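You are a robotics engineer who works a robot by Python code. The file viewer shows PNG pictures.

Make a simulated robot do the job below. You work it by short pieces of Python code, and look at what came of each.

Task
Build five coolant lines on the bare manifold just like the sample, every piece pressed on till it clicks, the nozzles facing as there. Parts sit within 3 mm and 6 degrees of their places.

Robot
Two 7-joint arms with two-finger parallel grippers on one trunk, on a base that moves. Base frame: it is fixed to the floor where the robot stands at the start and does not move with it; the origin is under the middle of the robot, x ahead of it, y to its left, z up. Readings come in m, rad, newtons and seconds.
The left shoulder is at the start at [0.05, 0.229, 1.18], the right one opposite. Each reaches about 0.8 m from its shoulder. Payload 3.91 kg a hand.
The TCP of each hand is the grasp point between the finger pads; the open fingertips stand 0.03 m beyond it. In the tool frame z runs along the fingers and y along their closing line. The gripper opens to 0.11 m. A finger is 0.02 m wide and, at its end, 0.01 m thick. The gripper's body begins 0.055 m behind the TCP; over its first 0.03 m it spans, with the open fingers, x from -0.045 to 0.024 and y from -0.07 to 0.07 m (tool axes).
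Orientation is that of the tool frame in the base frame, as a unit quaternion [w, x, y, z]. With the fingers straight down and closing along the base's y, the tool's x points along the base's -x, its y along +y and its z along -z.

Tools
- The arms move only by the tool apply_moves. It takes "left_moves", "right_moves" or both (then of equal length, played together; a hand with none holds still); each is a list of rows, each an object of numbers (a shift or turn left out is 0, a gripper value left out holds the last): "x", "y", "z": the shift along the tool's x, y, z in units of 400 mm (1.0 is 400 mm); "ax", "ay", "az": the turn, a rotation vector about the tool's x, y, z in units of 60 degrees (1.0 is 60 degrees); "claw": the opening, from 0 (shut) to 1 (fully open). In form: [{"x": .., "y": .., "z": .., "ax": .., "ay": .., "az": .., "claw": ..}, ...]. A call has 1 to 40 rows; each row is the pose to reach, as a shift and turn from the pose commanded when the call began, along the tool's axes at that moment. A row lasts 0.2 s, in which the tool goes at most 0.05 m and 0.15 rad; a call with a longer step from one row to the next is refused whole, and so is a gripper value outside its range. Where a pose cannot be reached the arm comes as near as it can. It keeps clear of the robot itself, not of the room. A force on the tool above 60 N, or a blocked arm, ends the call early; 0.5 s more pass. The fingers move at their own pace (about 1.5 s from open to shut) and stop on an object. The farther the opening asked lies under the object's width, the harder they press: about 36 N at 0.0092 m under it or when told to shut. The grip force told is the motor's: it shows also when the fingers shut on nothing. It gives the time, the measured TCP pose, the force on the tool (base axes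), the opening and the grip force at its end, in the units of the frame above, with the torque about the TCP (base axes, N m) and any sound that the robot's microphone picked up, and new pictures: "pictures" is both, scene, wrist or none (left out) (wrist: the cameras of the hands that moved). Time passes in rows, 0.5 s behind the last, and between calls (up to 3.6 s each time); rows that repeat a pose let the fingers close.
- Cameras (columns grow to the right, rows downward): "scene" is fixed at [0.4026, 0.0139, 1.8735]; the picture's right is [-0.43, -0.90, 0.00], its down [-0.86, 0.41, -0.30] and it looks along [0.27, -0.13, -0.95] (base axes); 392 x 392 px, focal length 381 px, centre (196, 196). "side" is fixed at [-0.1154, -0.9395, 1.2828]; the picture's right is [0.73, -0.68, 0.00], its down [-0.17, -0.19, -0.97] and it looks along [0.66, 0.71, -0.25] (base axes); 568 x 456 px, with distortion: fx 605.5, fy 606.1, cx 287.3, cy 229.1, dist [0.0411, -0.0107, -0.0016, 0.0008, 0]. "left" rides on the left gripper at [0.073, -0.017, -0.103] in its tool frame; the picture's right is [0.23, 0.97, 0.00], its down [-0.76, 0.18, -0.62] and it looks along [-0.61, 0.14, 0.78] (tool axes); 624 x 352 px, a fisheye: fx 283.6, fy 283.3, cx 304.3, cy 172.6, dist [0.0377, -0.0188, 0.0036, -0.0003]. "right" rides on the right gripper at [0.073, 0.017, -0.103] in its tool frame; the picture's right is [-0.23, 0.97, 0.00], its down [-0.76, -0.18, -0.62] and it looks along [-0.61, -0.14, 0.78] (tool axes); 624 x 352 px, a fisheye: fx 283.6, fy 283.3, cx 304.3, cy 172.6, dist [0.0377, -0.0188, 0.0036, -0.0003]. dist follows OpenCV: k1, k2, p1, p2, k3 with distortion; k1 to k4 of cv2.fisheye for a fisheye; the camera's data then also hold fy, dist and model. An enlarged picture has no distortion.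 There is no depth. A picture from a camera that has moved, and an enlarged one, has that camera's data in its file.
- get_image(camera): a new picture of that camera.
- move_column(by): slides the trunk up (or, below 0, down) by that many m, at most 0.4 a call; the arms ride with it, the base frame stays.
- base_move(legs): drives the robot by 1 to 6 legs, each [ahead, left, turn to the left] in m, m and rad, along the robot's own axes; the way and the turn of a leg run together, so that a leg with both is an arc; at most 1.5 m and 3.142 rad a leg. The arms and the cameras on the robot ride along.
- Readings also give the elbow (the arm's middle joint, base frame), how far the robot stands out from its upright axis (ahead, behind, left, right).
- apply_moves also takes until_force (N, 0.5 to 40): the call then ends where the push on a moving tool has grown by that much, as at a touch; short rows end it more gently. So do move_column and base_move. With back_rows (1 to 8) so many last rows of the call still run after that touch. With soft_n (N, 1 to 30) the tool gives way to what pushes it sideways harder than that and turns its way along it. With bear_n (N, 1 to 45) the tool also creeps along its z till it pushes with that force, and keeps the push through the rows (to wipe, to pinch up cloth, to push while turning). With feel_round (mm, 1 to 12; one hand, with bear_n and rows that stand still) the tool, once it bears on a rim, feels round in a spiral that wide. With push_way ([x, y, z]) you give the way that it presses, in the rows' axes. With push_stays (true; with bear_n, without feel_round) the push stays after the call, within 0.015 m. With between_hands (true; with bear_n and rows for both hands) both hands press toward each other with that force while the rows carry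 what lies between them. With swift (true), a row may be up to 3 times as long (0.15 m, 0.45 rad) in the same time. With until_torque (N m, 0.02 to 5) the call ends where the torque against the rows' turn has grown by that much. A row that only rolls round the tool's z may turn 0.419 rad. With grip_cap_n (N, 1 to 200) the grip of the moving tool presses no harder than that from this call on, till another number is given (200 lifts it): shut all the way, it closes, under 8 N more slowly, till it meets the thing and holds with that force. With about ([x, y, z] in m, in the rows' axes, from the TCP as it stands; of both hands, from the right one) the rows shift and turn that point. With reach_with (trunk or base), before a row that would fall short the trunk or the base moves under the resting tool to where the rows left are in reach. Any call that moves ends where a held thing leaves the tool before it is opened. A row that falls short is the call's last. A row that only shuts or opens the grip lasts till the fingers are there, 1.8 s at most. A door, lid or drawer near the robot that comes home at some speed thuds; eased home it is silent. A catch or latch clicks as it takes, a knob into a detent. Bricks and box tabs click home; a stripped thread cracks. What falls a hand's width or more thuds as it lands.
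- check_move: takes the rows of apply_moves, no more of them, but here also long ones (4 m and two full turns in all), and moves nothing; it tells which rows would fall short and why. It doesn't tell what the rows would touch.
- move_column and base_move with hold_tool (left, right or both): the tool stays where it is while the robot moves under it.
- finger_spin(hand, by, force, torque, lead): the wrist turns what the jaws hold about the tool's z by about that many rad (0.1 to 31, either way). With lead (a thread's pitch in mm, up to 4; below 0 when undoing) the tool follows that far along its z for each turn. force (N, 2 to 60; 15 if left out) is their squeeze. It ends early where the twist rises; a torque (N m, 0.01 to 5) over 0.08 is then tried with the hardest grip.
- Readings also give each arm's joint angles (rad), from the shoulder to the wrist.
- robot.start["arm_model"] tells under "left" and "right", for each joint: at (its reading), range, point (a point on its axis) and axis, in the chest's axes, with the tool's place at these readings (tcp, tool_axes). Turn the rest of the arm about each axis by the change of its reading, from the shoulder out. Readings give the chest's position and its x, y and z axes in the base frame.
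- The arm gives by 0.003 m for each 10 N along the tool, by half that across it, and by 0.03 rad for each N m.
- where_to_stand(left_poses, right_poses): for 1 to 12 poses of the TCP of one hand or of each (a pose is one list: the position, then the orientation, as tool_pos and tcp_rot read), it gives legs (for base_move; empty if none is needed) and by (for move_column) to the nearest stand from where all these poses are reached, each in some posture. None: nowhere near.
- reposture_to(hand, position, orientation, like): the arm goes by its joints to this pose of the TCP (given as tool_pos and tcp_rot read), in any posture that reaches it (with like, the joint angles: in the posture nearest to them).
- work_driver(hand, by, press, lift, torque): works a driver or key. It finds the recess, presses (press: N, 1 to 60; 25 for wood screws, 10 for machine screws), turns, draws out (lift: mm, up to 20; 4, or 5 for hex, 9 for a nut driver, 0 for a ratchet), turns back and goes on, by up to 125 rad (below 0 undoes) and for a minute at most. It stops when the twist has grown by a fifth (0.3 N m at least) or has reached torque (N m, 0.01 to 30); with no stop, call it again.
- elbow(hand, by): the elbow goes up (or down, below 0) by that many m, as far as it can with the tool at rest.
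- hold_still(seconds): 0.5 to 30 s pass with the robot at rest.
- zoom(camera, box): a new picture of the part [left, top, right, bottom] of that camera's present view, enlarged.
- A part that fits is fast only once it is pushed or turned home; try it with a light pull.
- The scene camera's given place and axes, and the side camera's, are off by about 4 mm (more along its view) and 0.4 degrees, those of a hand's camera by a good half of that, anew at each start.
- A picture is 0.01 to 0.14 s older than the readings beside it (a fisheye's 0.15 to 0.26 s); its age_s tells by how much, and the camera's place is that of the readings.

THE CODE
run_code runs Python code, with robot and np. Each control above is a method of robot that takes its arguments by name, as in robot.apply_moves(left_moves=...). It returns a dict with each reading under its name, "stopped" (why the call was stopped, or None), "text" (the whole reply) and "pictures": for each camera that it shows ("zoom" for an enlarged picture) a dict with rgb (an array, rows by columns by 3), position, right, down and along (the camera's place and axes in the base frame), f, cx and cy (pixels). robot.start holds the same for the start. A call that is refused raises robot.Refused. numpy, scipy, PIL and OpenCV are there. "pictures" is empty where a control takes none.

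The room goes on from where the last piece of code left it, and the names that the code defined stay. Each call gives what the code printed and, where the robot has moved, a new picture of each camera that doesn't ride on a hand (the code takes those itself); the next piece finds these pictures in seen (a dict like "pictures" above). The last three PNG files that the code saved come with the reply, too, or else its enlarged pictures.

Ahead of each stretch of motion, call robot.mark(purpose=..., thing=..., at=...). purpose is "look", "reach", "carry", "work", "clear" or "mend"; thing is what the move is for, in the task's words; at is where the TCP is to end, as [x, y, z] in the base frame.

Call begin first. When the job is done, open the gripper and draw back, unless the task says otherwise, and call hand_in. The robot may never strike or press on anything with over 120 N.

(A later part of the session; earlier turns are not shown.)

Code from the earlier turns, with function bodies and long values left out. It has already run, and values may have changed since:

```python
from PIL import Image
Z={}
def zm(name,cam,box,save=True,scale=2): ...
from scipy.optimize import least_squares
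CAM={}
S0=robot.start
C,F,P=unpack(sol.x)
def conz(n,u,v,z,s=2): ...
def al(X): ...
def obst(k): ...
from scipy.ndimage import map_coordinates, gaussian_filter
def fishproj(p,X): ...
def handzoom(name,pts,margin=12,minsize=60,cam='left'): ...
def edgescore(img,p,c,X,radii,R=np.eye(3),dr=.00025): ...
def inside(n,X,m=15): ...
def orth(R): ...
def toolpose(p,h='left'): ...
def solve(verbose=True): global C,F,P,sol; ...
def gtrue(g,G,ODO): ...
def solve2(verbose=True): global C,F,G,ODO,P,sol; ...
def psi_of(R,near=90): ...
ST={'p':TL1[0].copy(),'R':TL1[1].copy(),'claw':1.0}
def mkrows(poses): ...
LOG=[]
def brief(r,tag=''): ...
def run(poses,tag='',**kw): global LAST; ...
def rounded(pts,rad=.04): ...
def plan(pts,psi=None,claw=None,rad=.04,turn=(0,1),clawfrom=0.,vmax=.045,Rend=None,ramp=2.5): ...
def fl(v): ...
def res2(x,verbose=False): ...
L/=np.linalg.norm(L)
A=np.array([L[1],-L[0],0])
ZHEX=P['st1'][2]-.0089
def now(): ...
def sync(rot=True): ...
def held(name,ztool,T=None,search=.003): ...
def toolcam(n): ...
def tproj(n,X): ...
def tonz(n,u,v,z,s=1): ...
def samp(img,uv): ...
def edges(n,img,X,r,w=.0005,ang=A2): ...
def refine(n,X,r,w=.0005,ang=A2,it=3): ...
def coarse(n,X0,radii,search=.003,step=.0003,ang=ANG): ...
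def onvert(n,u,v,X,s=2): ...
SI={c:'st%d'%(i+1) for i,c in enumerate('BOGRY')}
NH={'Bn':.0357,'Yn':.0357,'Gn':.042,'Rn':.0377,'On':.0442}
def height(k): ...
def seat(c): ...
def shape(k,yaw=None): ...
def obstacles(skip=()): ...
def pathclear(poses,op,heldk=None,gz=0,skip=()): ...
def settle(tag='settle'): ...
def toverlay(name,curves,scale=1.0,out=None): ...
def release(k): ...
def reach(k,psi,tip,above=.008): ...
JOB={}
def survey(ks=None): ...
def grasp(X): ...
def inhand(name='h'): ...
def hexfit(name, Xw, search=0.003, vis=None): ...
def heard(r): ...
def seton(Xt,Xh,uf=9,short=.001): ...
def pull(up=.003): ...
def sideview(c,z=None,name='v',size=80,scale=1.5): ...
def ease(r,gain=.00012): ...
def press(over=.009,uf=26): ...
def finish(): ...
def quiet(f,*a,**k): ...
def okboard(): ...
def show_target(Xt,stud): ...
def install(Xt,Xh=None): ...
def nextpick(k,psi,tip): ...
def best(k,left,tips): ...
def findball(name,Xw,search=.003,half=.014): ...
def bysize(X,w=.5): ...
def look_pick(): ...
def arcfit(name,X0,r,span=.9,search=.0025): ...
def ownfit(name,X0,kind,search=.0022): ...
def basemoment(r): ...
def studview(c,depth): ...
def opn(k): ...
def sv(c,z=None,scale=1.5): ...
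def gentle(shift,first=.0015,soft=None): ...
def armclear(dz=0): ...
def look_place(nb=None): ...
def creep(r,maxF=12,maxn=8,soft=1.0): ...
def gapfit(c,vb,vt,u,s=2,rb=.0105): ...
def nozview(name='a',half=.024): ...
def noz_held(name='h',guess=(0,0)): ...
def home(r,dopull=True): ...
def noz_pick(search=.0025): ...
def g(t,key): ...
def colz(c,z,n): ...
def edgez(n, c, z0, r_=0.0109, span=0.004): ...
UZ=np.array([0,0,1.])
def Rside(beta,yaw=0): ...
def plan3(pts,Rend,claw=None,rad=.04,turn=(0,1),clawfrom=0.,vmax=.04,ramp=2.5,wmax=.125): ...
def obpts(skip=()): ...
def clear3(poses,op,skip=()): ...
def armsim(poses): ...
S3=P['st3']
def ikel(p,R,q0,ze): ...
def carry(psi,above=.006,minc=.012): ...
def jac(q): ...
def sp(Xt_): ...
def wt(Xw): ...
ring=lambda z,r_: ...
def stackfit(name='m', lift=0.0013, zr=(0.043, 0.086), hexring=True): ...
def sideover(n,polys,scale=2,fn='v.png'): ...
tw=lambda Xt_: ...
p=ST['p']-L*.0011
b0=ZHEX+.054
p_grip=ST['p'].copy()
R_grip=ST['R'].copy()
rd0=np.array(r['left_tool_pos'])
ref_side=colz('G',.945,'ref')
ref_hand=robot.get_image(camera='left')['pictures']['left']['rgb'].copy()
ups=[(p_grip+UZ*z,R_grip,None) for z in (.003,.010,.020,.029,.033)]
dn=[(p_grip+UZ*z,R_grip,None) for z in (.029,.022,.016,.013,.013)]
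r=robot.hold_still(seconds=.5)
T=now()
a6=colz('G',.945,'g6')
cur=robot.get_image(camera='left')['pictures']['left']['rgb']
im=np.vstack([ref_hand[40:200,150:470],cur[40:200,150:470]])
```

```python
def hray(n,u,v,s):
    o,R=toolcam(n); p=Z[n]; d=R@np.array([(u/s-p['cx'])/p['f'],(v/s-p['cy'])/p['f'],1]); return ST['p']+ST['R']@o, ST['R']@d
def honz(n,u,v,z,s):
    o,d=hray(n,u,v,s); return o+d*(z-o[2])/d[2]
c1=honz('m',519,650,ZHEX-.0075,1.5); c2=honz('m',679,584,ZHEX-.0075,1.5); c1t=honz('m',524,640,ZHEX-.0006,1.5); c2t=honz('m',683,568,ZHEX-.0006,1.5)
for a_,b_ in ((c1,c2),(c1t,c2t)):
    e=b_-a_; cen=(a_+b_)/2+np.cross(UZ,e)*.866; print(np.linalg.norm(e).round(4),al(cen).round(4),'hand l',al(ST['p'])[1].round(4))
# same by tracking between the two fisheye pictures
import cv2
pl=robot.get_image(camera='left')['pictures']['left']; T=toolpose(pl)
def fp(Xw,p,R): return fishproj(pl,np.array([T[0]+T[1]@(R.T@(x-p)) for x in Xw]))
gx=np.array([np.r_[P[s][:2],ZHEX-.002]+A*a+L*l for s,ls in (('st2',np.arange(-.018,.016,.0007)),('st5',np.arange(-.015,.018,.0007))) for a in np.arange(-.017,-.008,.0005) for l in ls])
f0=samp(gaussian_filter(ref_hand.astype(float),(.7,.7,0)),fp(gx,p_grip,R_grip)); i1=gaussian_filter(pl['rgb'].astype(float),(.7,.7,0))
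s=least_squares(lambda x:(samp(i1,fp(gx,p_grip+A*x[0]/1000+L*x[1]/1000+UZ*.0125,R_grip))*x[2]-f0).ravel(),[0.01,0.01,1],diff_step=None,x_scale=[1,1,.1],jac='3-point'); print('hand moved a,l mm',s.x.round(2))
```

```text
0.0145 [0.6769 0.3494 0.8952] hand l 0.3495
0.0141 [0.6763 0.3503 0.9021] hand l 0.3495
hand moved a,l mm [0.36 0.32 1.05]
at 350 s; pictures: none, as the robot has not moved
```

```python
JOB['zs']=p_grip[2]-.0008; q=p_grip-A*.0003-L*.0003; z0=ST['p'][2]
poses=[(np.r_[q[:2],z0+(JOB['zs']+.0015-z0)*wi],R_grip,None) for wi in (.12,.32,.52,.72,.88,1.)]
r=run(poses,'mend set on',until_force=7,soft_n=1.0); assert not r['stopped']
r=creep(r,maxF=9,maxn=5)
a7=colz('G',.965,'g7'); print([round((edgez('g7','G',b0+h)-b0)*1000,2) for h in (.0135,.0245)])
```

```text
mend set on t 351.8 pos [0.7448 0.108  0.9505] err mm [ 1.4  1.2 -0.9] rot mrad [-1. -5. -1.] F [-0.3, 0.3, -0.1] M [0.03, 0.02, -0.01] w 0.021 36.0 | None ["left joints allow a turn about the tool's z of: [4.538, -3.84]"]
press t 352.6 pos [0.7454 0.1076 0.9492] err mm [2.  0.8 1. ] rot mrad [-1. -5. -1.] F [-0.7, 0.3, 3.8] M [0.02, 0.03, 0.02] w 0.021 35.6 | None ["left joints allow a turn about the tool's z of: [4.538, -3.84]", 'heard: snap']
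   base moment [ 0.01 -0.  ] cmd-zs -1.7
[np.float64(13.71), np.float64(24.84)]
at 353 s; pictures: scene, side, v.png
```

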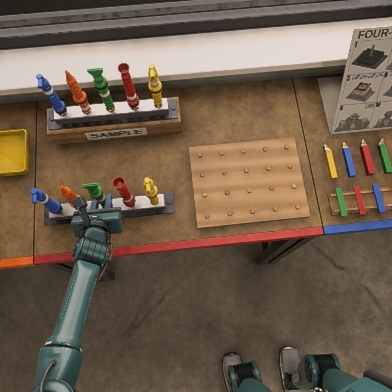

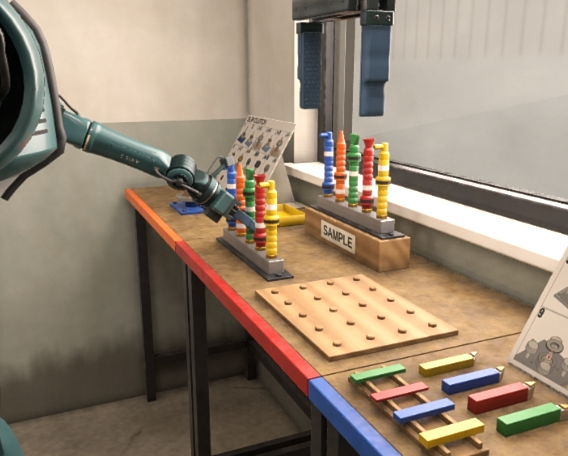

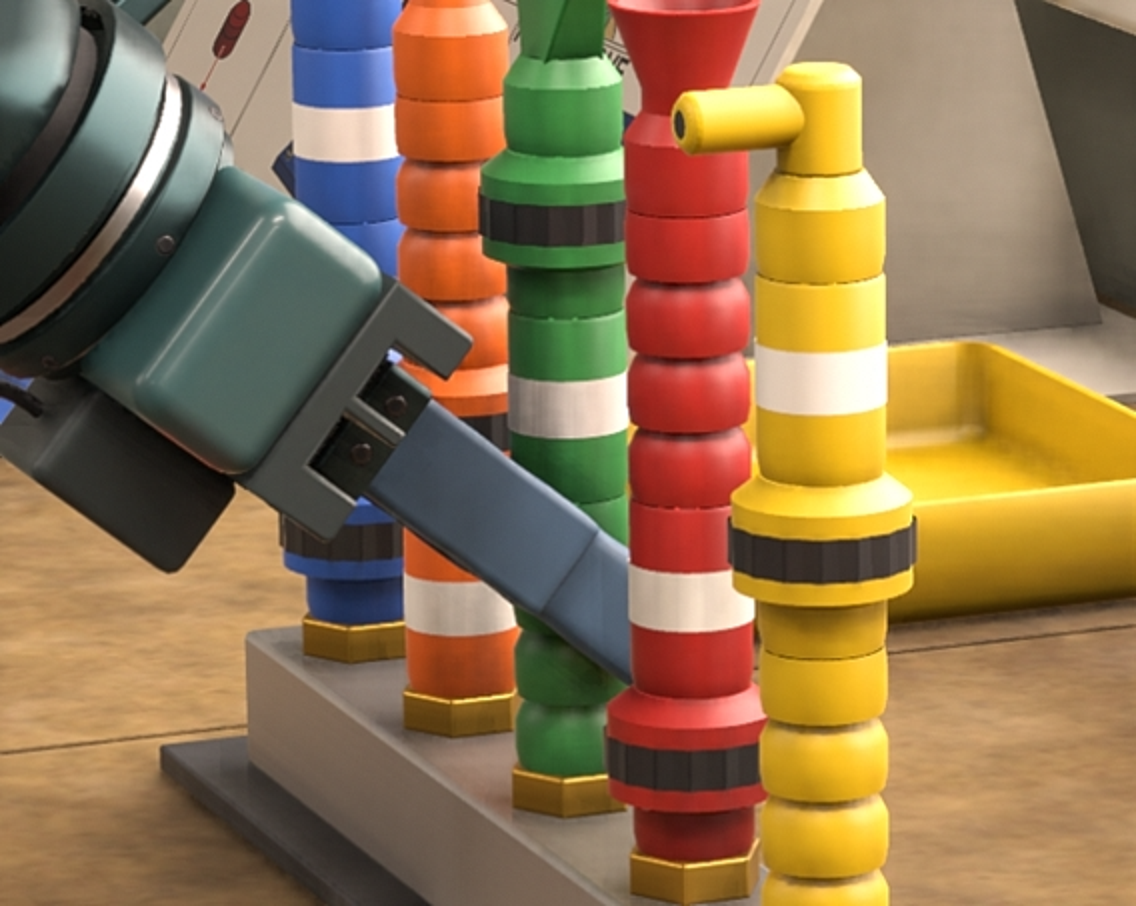

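```python
z0=ST['p'][2]; poses=[(np.r_[ST['p'][:2],z0+.0024*wi],R_grip,None) for wi in (.4,.75,1)]
r=run(poses,'mend pull',soft_n=1.0); print(heard(r))
r=robot.hold_still(seconds=.5); print(g(r['text'],'left_mean force'),r['left_wrist_force'],r['left_moment'],r['left_tool_pos'],heard(r))
a8=colz('G',.965,'g8'); print([round((edgez('g8','G',b0+h)-b0)*1000,2) for h in (.0135,.0245)])
```

```text
mend pull t 353.4 pos [0.7454 0.1075 0.9492] err mm [ 2.   0.7 -1.4] rot mrad [-1. -5. -1.] F [-0.3, -0.3, 0.5] M [0.0, -0.06, -0.01] w 0.021 35.5 | None ["left joints allow a turn about the tool's z of: [4.538, -3.84]"]
[]
[0.28, 0.06, 0.31] [0.7, -0.5, -0.6] [-0.03, -0.02, 0.0] [0.7454, 0.1076, 0.9492] []
[np.float64(13.72), np.float64(24.86)]
at 354 s; pictures: scene, side, v.png
```

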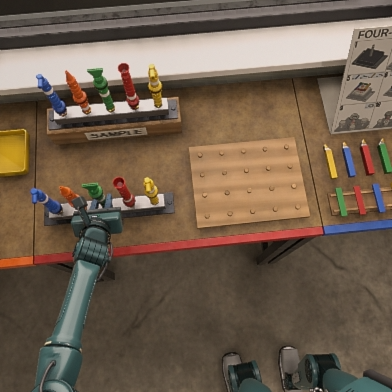

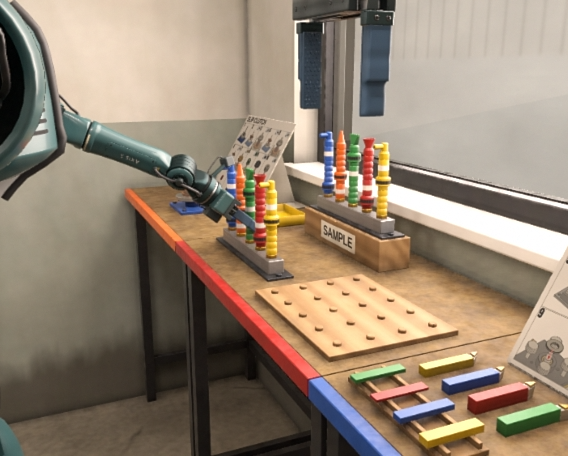

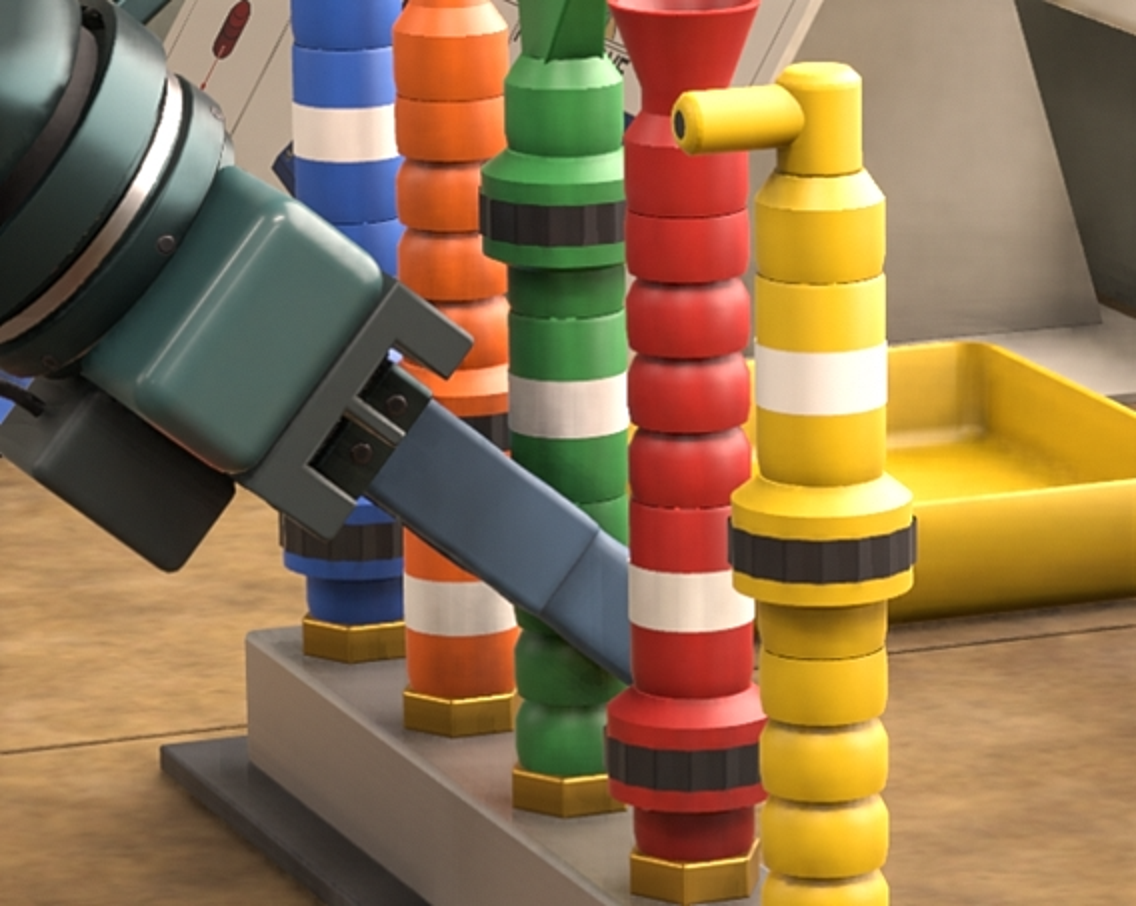

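```python
z0=ST['p'][2]; poses=[(np.r_[ST['p'][:2],z0+.0014*wi],R_grip,None) for wi in (.55,1,1,1)]
r=run(poses,'mend pull',soft_n=1.0); print(heard(r),g(r['text'],'left_mean force'))
a8=colz('G',.965,'g8'); print([round((edgez('g8','G',b0+h)-b0)*1000,2) for h in (.0135,.0245)])
```

```text
mend pull t 354.9 pos [0.7455 0.1076 0.9492] err mm [ 2.1  0.8 -2.8] rot mrad [-2. -3. -3.] F [-0.4, 0.6, -2.0] M [-0.04, -0.01, 0.0] w 0.021 35.6 | None ["left joints allow a turn about the tool's z of: [4.538, -3.84]"]
[] [-0.18, -0.16, -2.45]
[np.float64(13.73), np.float64(24.89)]
at 355 s; pictures: scene, side, v.png
```

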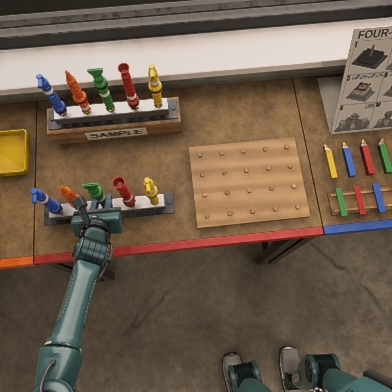

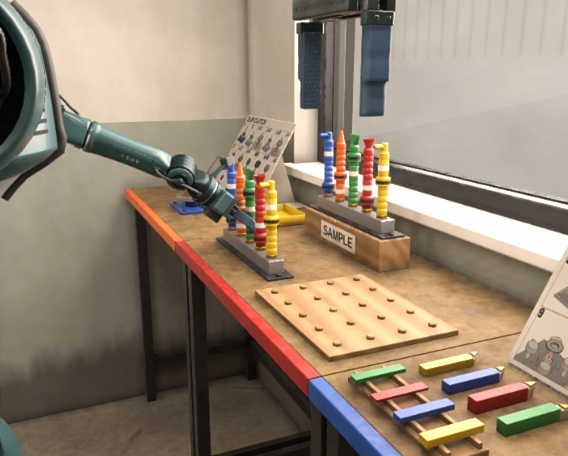

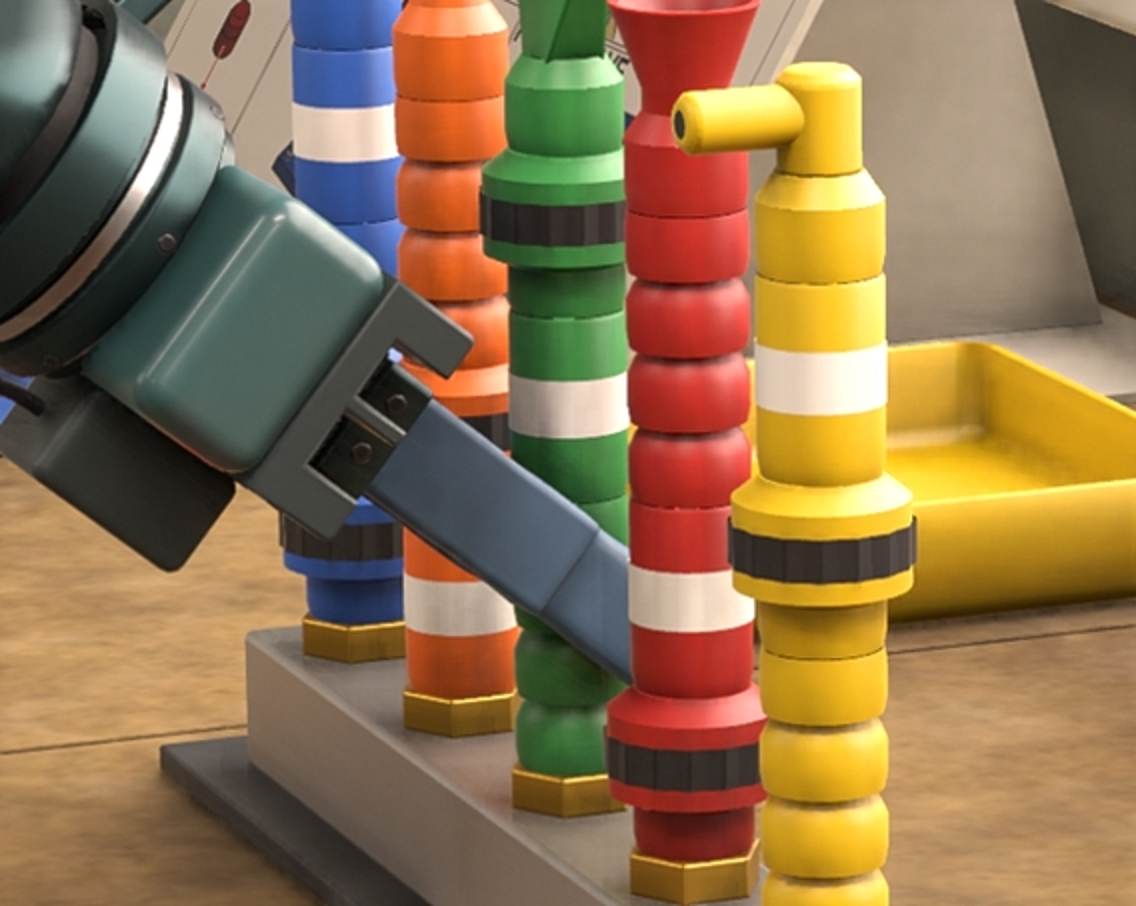

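```python
p0=ST['p'].copy(); end=p0-A*.13+UZ*.09
robot.mark(purpose='clear',thing='green hose piece',at=fl(end))
poses=[(p0,R_grip,.038/.11)]+plan3([p0-A*.055+UZ*.012,end],R_grip,rad=[.035],vmax=.035,ramp=3)
print(clear3(poses,.038)); ck=robot.check_move(left_moves=mkrows(poses))['text']; print(ck); assert ck.startswith('every row')
r=run(poses,'clear'); r=settle(); print(heard(r))
zm('sa','side',[205,115,405,275],scale=2); CAM['sa']='side'
zm('sc','scene',[20,55,190,235],scale=3); CAM['sc']='scene'
Image.fromarray(robot.get_image(camera='left')['pictures']['left']['rgb']).resize((1248,704),Image.BICUBIC).save('l.png')
```

```text
{'f+': (0.0098, 'Gh', 0), 'f-': (0.0052, 'Gh', 0), 'body': (0.0214, 'Gv', 1), 'back': (0.03, 'Rn', 0), 'cam': (0.0151, 'Gn', 0)}
every row is in reach
clear t 357.4 pos [0.6215 0.1496 1.0388] err mm [ 0.6 -0.7 -3.2] rot mrad [-2. -3. -3.] F [0.1, -0.4, -0.9] M [0.0, 0.01, 0.02] w 0.038 0.1 | None ["left joints allow a turn about the tool's z of: [4.538, -2.269]"]
settle read-cmd [ 0.6 -0.6 -3.2] cam-cmd [-0.8 -1.4 -4.1] rot [-2.8 -2.  -2.4] F [-0.4, -0.1, 0.2] q [0.675, 1.717, -1.162, 1.972, -2.456, 0.323, 0.967] elbow [0.2605, 0.342, 1.3021]
[]
sa 2.84 times; it has an f, cx and cy of its own (453, 568, 3) 1719.6 233.8 322.8
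sc 2.18 times; it has an f, cx and cy of its own (392, 392, 3) 829.0 394.2 307.1
at 358 s; pictures: scene, side, sa.png, sc.png, l.png
```

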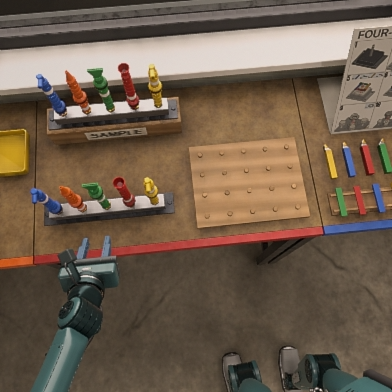

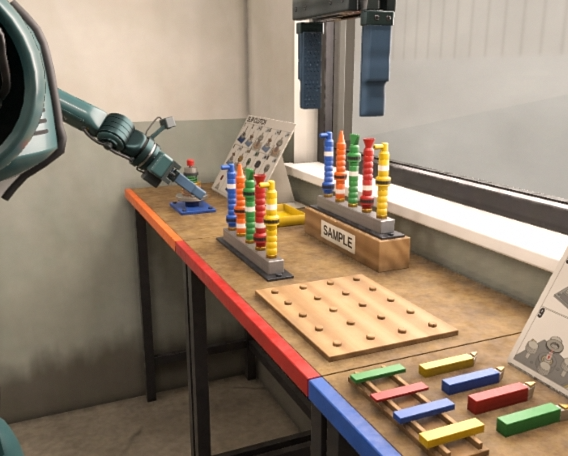

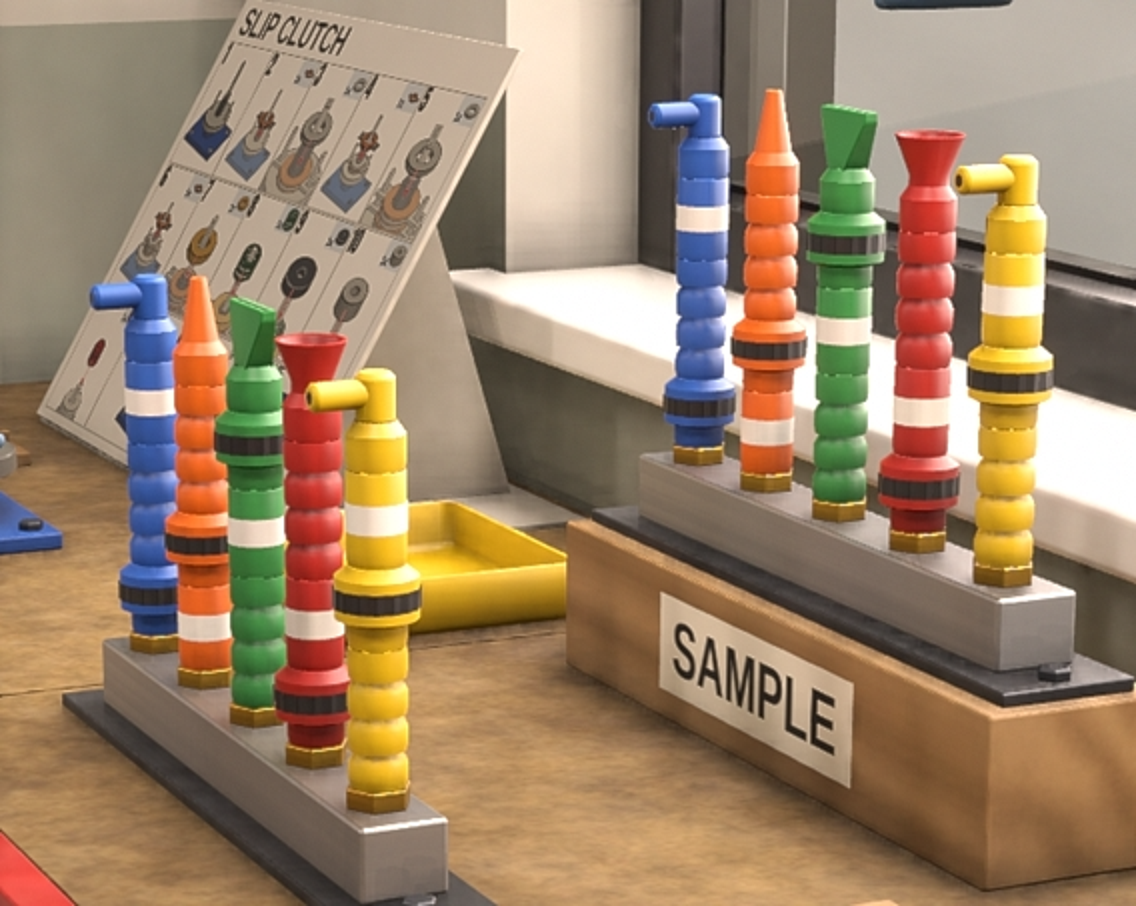

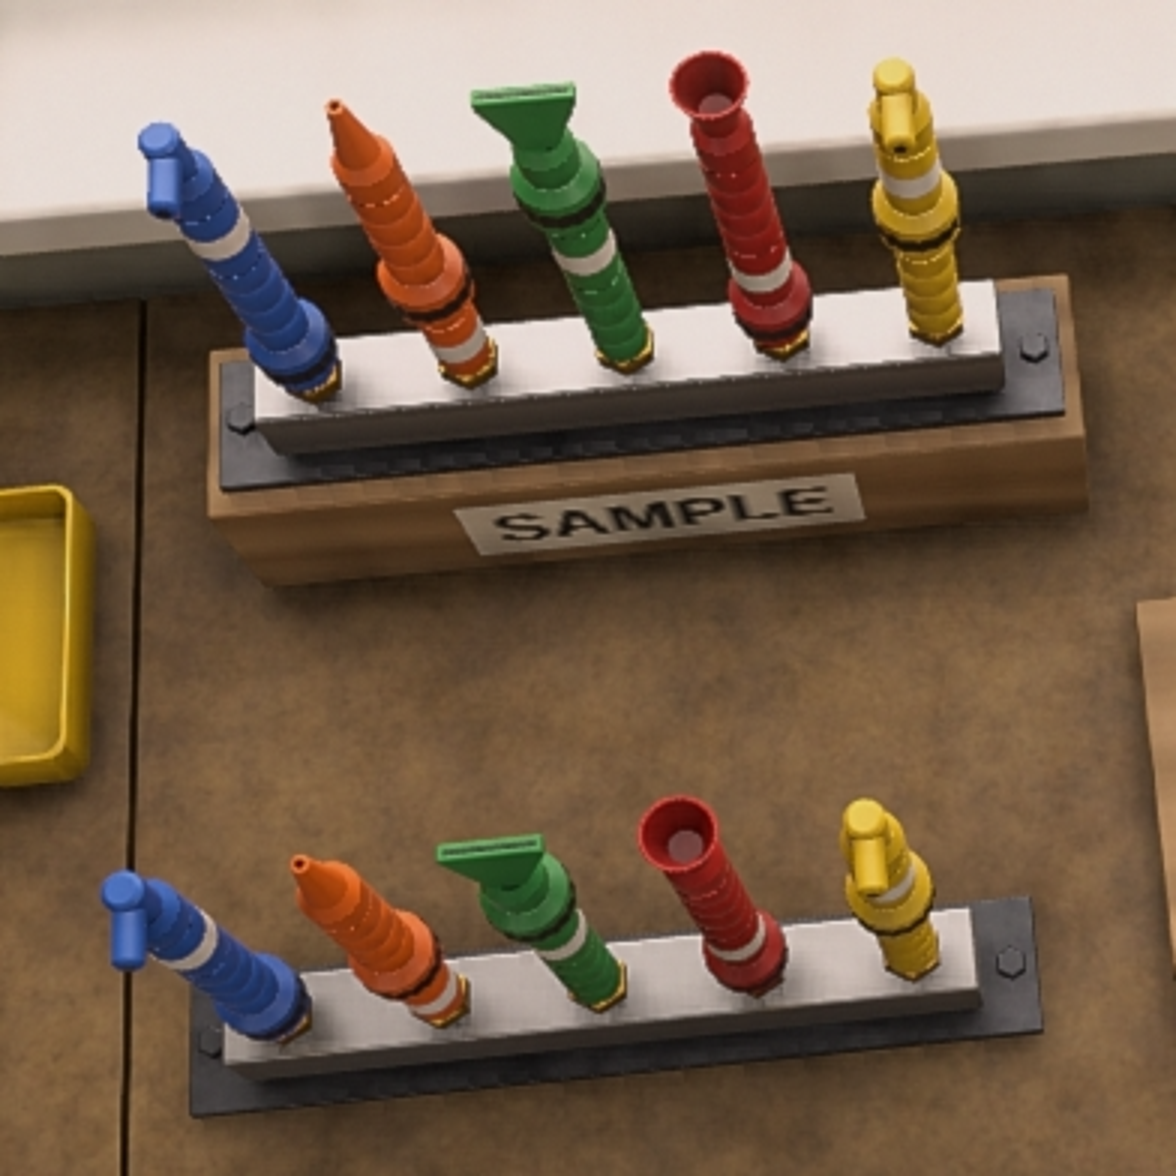

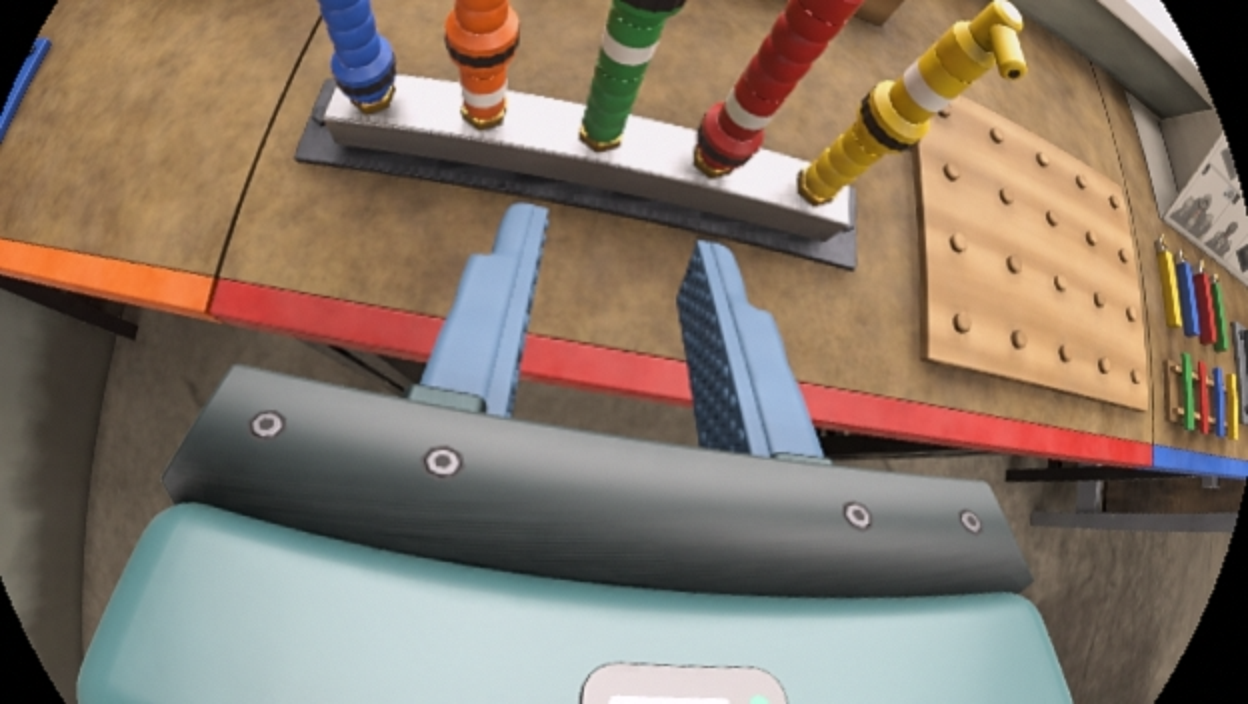

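```python
print([(i,tag,[l[7:] for l in t.split('\n') if l.startswith('heard')]) for i,(tag,t) in enumerate(LOG) if 'heard' in t])
a9=colz('G',.965,'g9'); foot={'B':.0853,'O':0,'G':.054,'R':.0313,'Y':.0853}
for c in 'BOGRY': print(c,[round(float(edgez('g9',c,ZHEX+foot[c]+h)-ZHEX-foot[c])*1000,2) for h in (.0135,.0245)])
ims=[]
for n,box in (('b1',[24,168,96,240]),('b2',[92,160,164,232]),('s1',[26,56,98,128]),('s2',[96,48,168,120])):
    Z[n]=robot.zoom(camera='scene',box=box)['pictures']['zoom']; CAM[n]='scene'
for n,box in (('b1',[24,168,96,240]),('b2',[82,160,164,242]),('s1',[26,56,108,138]),('s2',[86,48,168,130])):
    Z[n]=robot.zoom(camera='scene',box=box)['pictures']['zoom']
im=np.vstack([np.hstack([Z['s1']['rgb'],Z['s2']['rgb']]),np.hstack([Z['b1']['rgb'],Z['b2']['rgb']])]); Image.fromarray(im).resize((1568,1568),Image.BICUBIC).save('q.png')
s0=S0['pictures']; cur={c:robot.get_image(camera=c)['pictures'][c]['rgb'] for c in ('scene','side')}
top=np.hstack([s0['scene']['rgb'],cur['scene']]); bot=np.hstack([s0['side']['rgb'],cur['side']])
W=bot.shape[1]; top=np.array(Image.fromarray(top).resize((W,int(392*W/784)),Image.BICUBIC)); Image.fromarray(np.vstack([top,bot])).save('cmp.png')
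```

```text
[(5, 'press', ['snap']), (13, 'press', ['snap']), (20, 'press', ['snap']), (27, 'press', ['snap']), (34, 'press', ['snap']), (40, 'set on', ['snap']), (48, 'press', ['snap, pop']), (77, 'creep', ['snap']), (85, 'creep', ['snap']), (93, 'creep', ['snap']), (100, 'press', ['snap']), (107, 'press', ['snap']), (115, 'press', ['snap']), (122, 'press', ['snap']), (123, 'pull', ['pop']), (130, 'press', ['snap']), (137, 'press', ['snap']), (145, 'press', ['snap']), (153, 'press', ['snap']), (160, 'press', ['snap']), (167, 'press', ['snap']), (175, 'press', ['snap']), (186, 'press', ['snap'])]
B [13.68, 24.83]
O [13.54, 24.69]
G [13.73, 24.87]
R [13.44, 24.57]
Y [13.54, 24.65]
at 358 s; pictures: v.png, q.png, cmp.png
```

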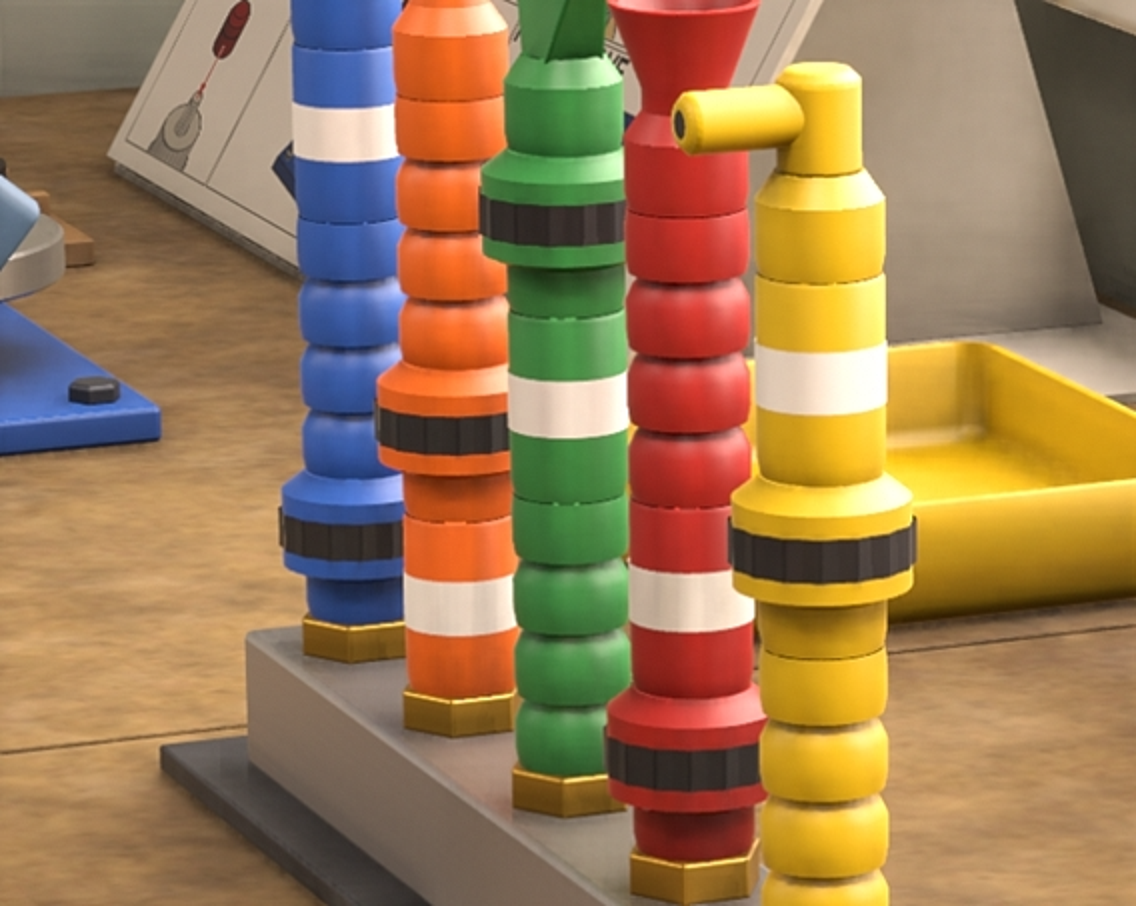

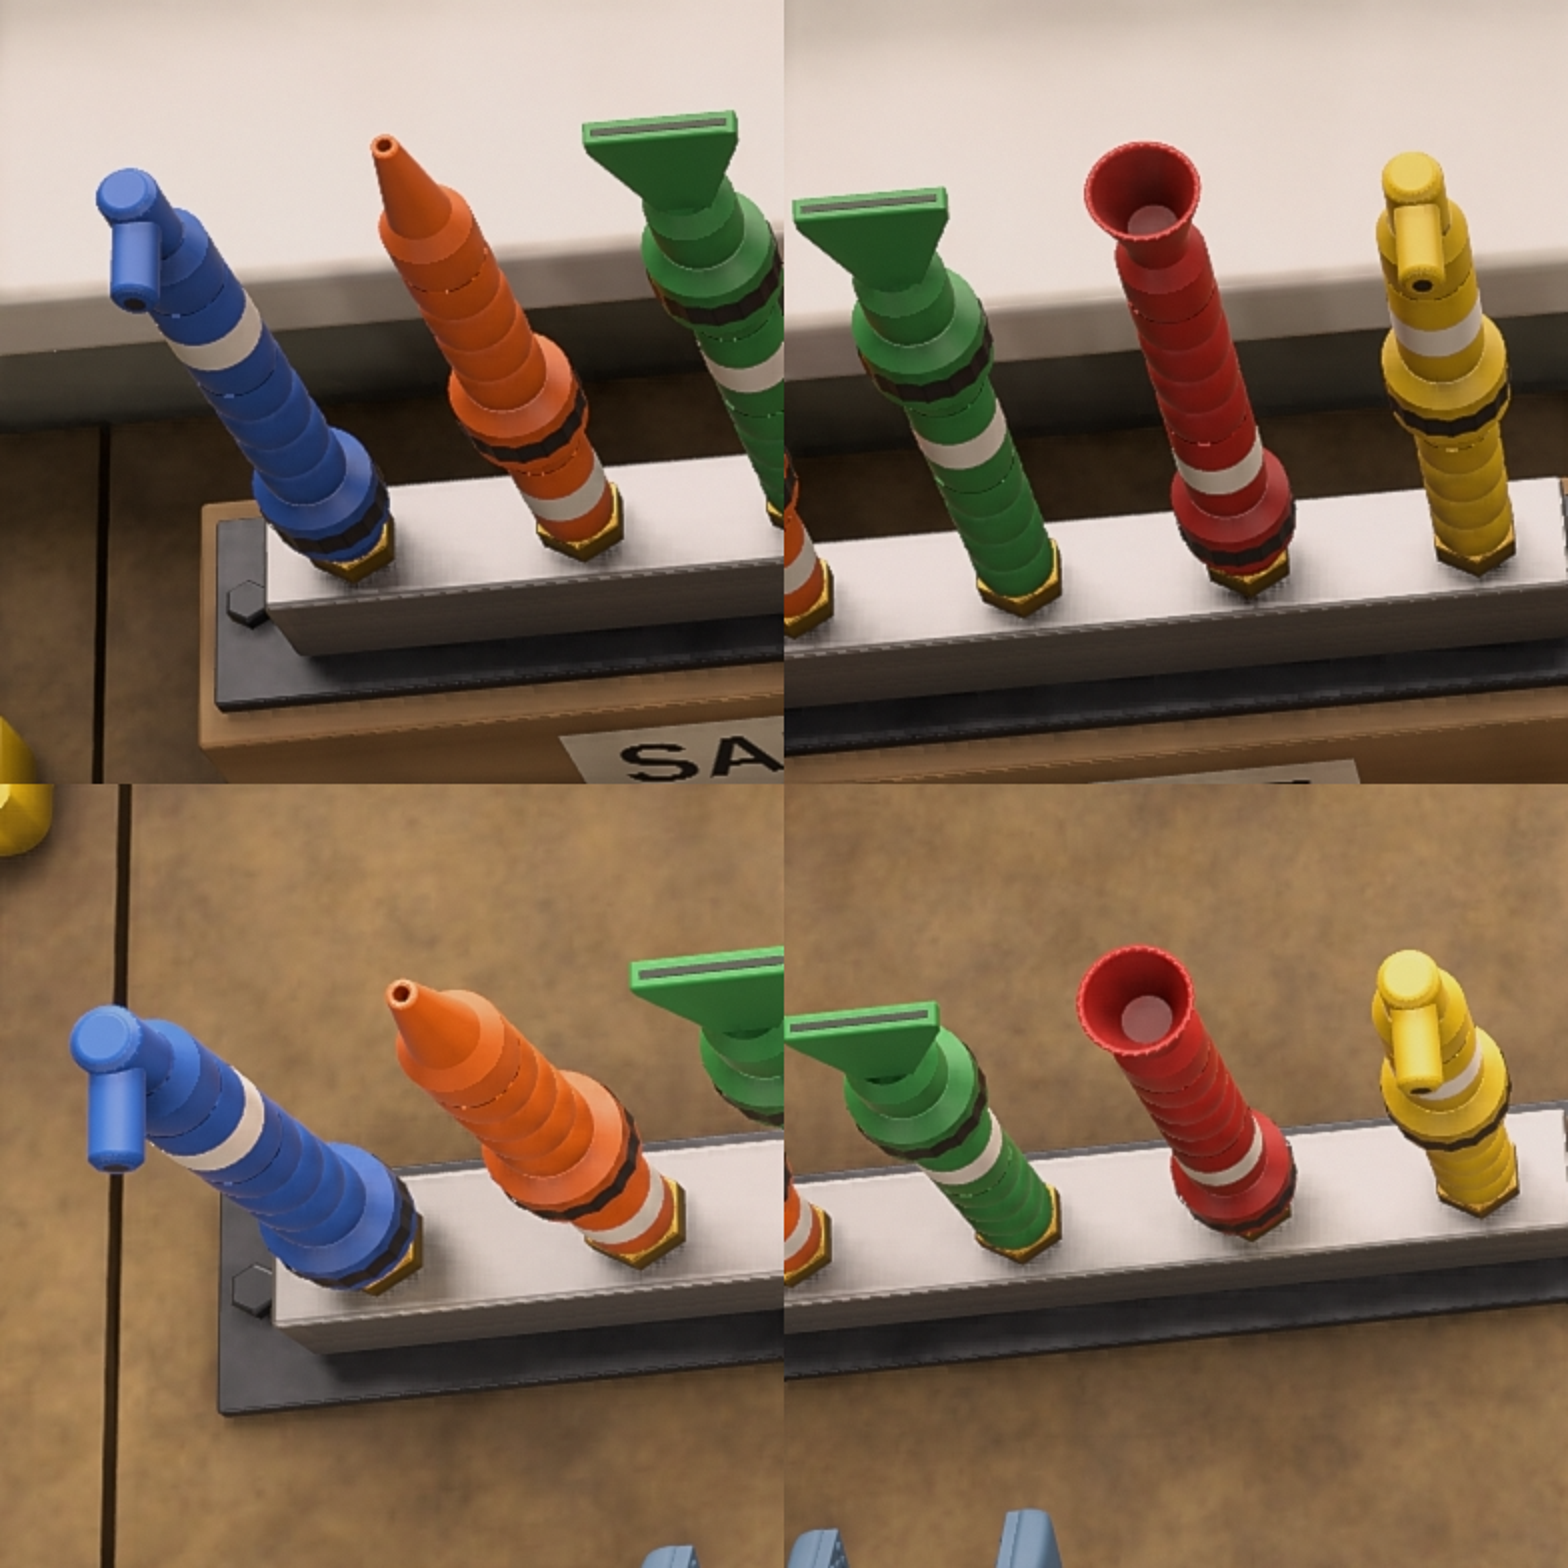

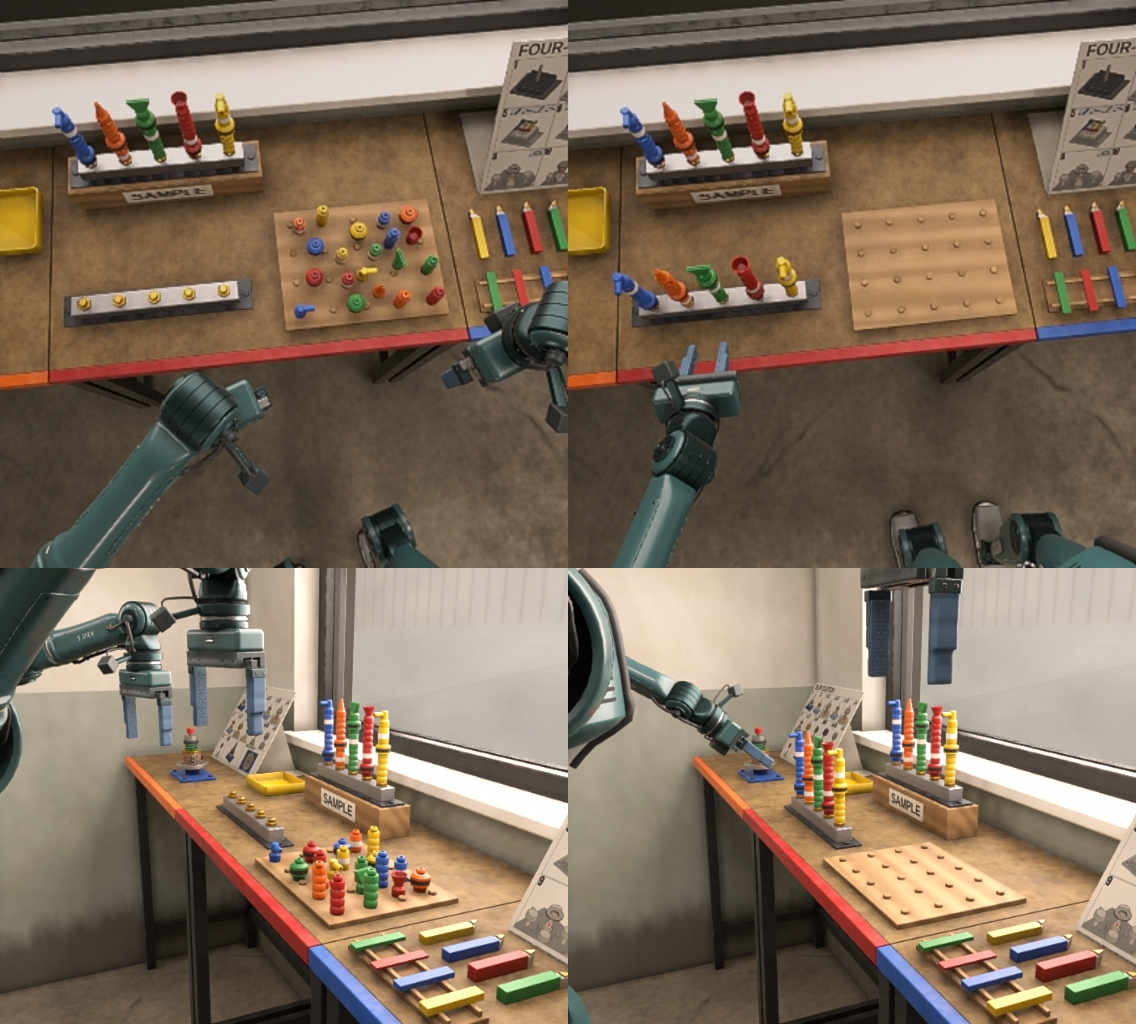

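```python
zt=seat('G'); zS=zt+.062
def ang(n,p1,p2,z):
    d=conz(n,*p2,z)-conz(n,*p1,z); return round(float(np.degrees(np.arctan2(d@L,d@A))),1)
print('green built',ang('b2',(929-784,1013-784),(792-784,1027-784),zt+.042),'sample',ang('s2',(938-784,196),(801-784,210),zS+.042))
print('blue built',ang('b1',(116,1085-784),(114,1150-784),zt+.0275),'sample',ang('s1',(135,232),(134,285),zS+.0275))
print('yellow built',ang('b2',(1413-784,1020-784),(1418-784,1075-784),zt+.0275),'sample',ang('s2',(1416-784,215),(1421-784,268),zS+.0275))
for c,n,u,v in (('B','b1',103,1038-784),('O','b1',402,994-784),('G','b2',860-784,1020-784),('R','b2',1136-784,1000-784),('Y','b2',1408-784,977-784)):
    Xw=conz(n,u,v,zt+NH[c+'n']); print(c,'tip minus stud, mm',((al(Xw)-al(P[SI[c]]))[:2]*1000).round(1))
```

```text
green built 90.3 sample 91.0
blue built 179.6 sample -179.9
yellow built -178.8 sample -179.3
B tip minus stud, mm [-0.5  0.7]
O tip minus stud, mm [-0.3  0.3]
G tip minus stud, mm [0.  0.1]
R tip minus stud, mm [-0.   0.3]
Y tip minus stud, mm [-0.1 -0.5]
at 358 s; pictures: none, as the robot has not moved
```

Request:
hand_in()

```text
Handed in.
```

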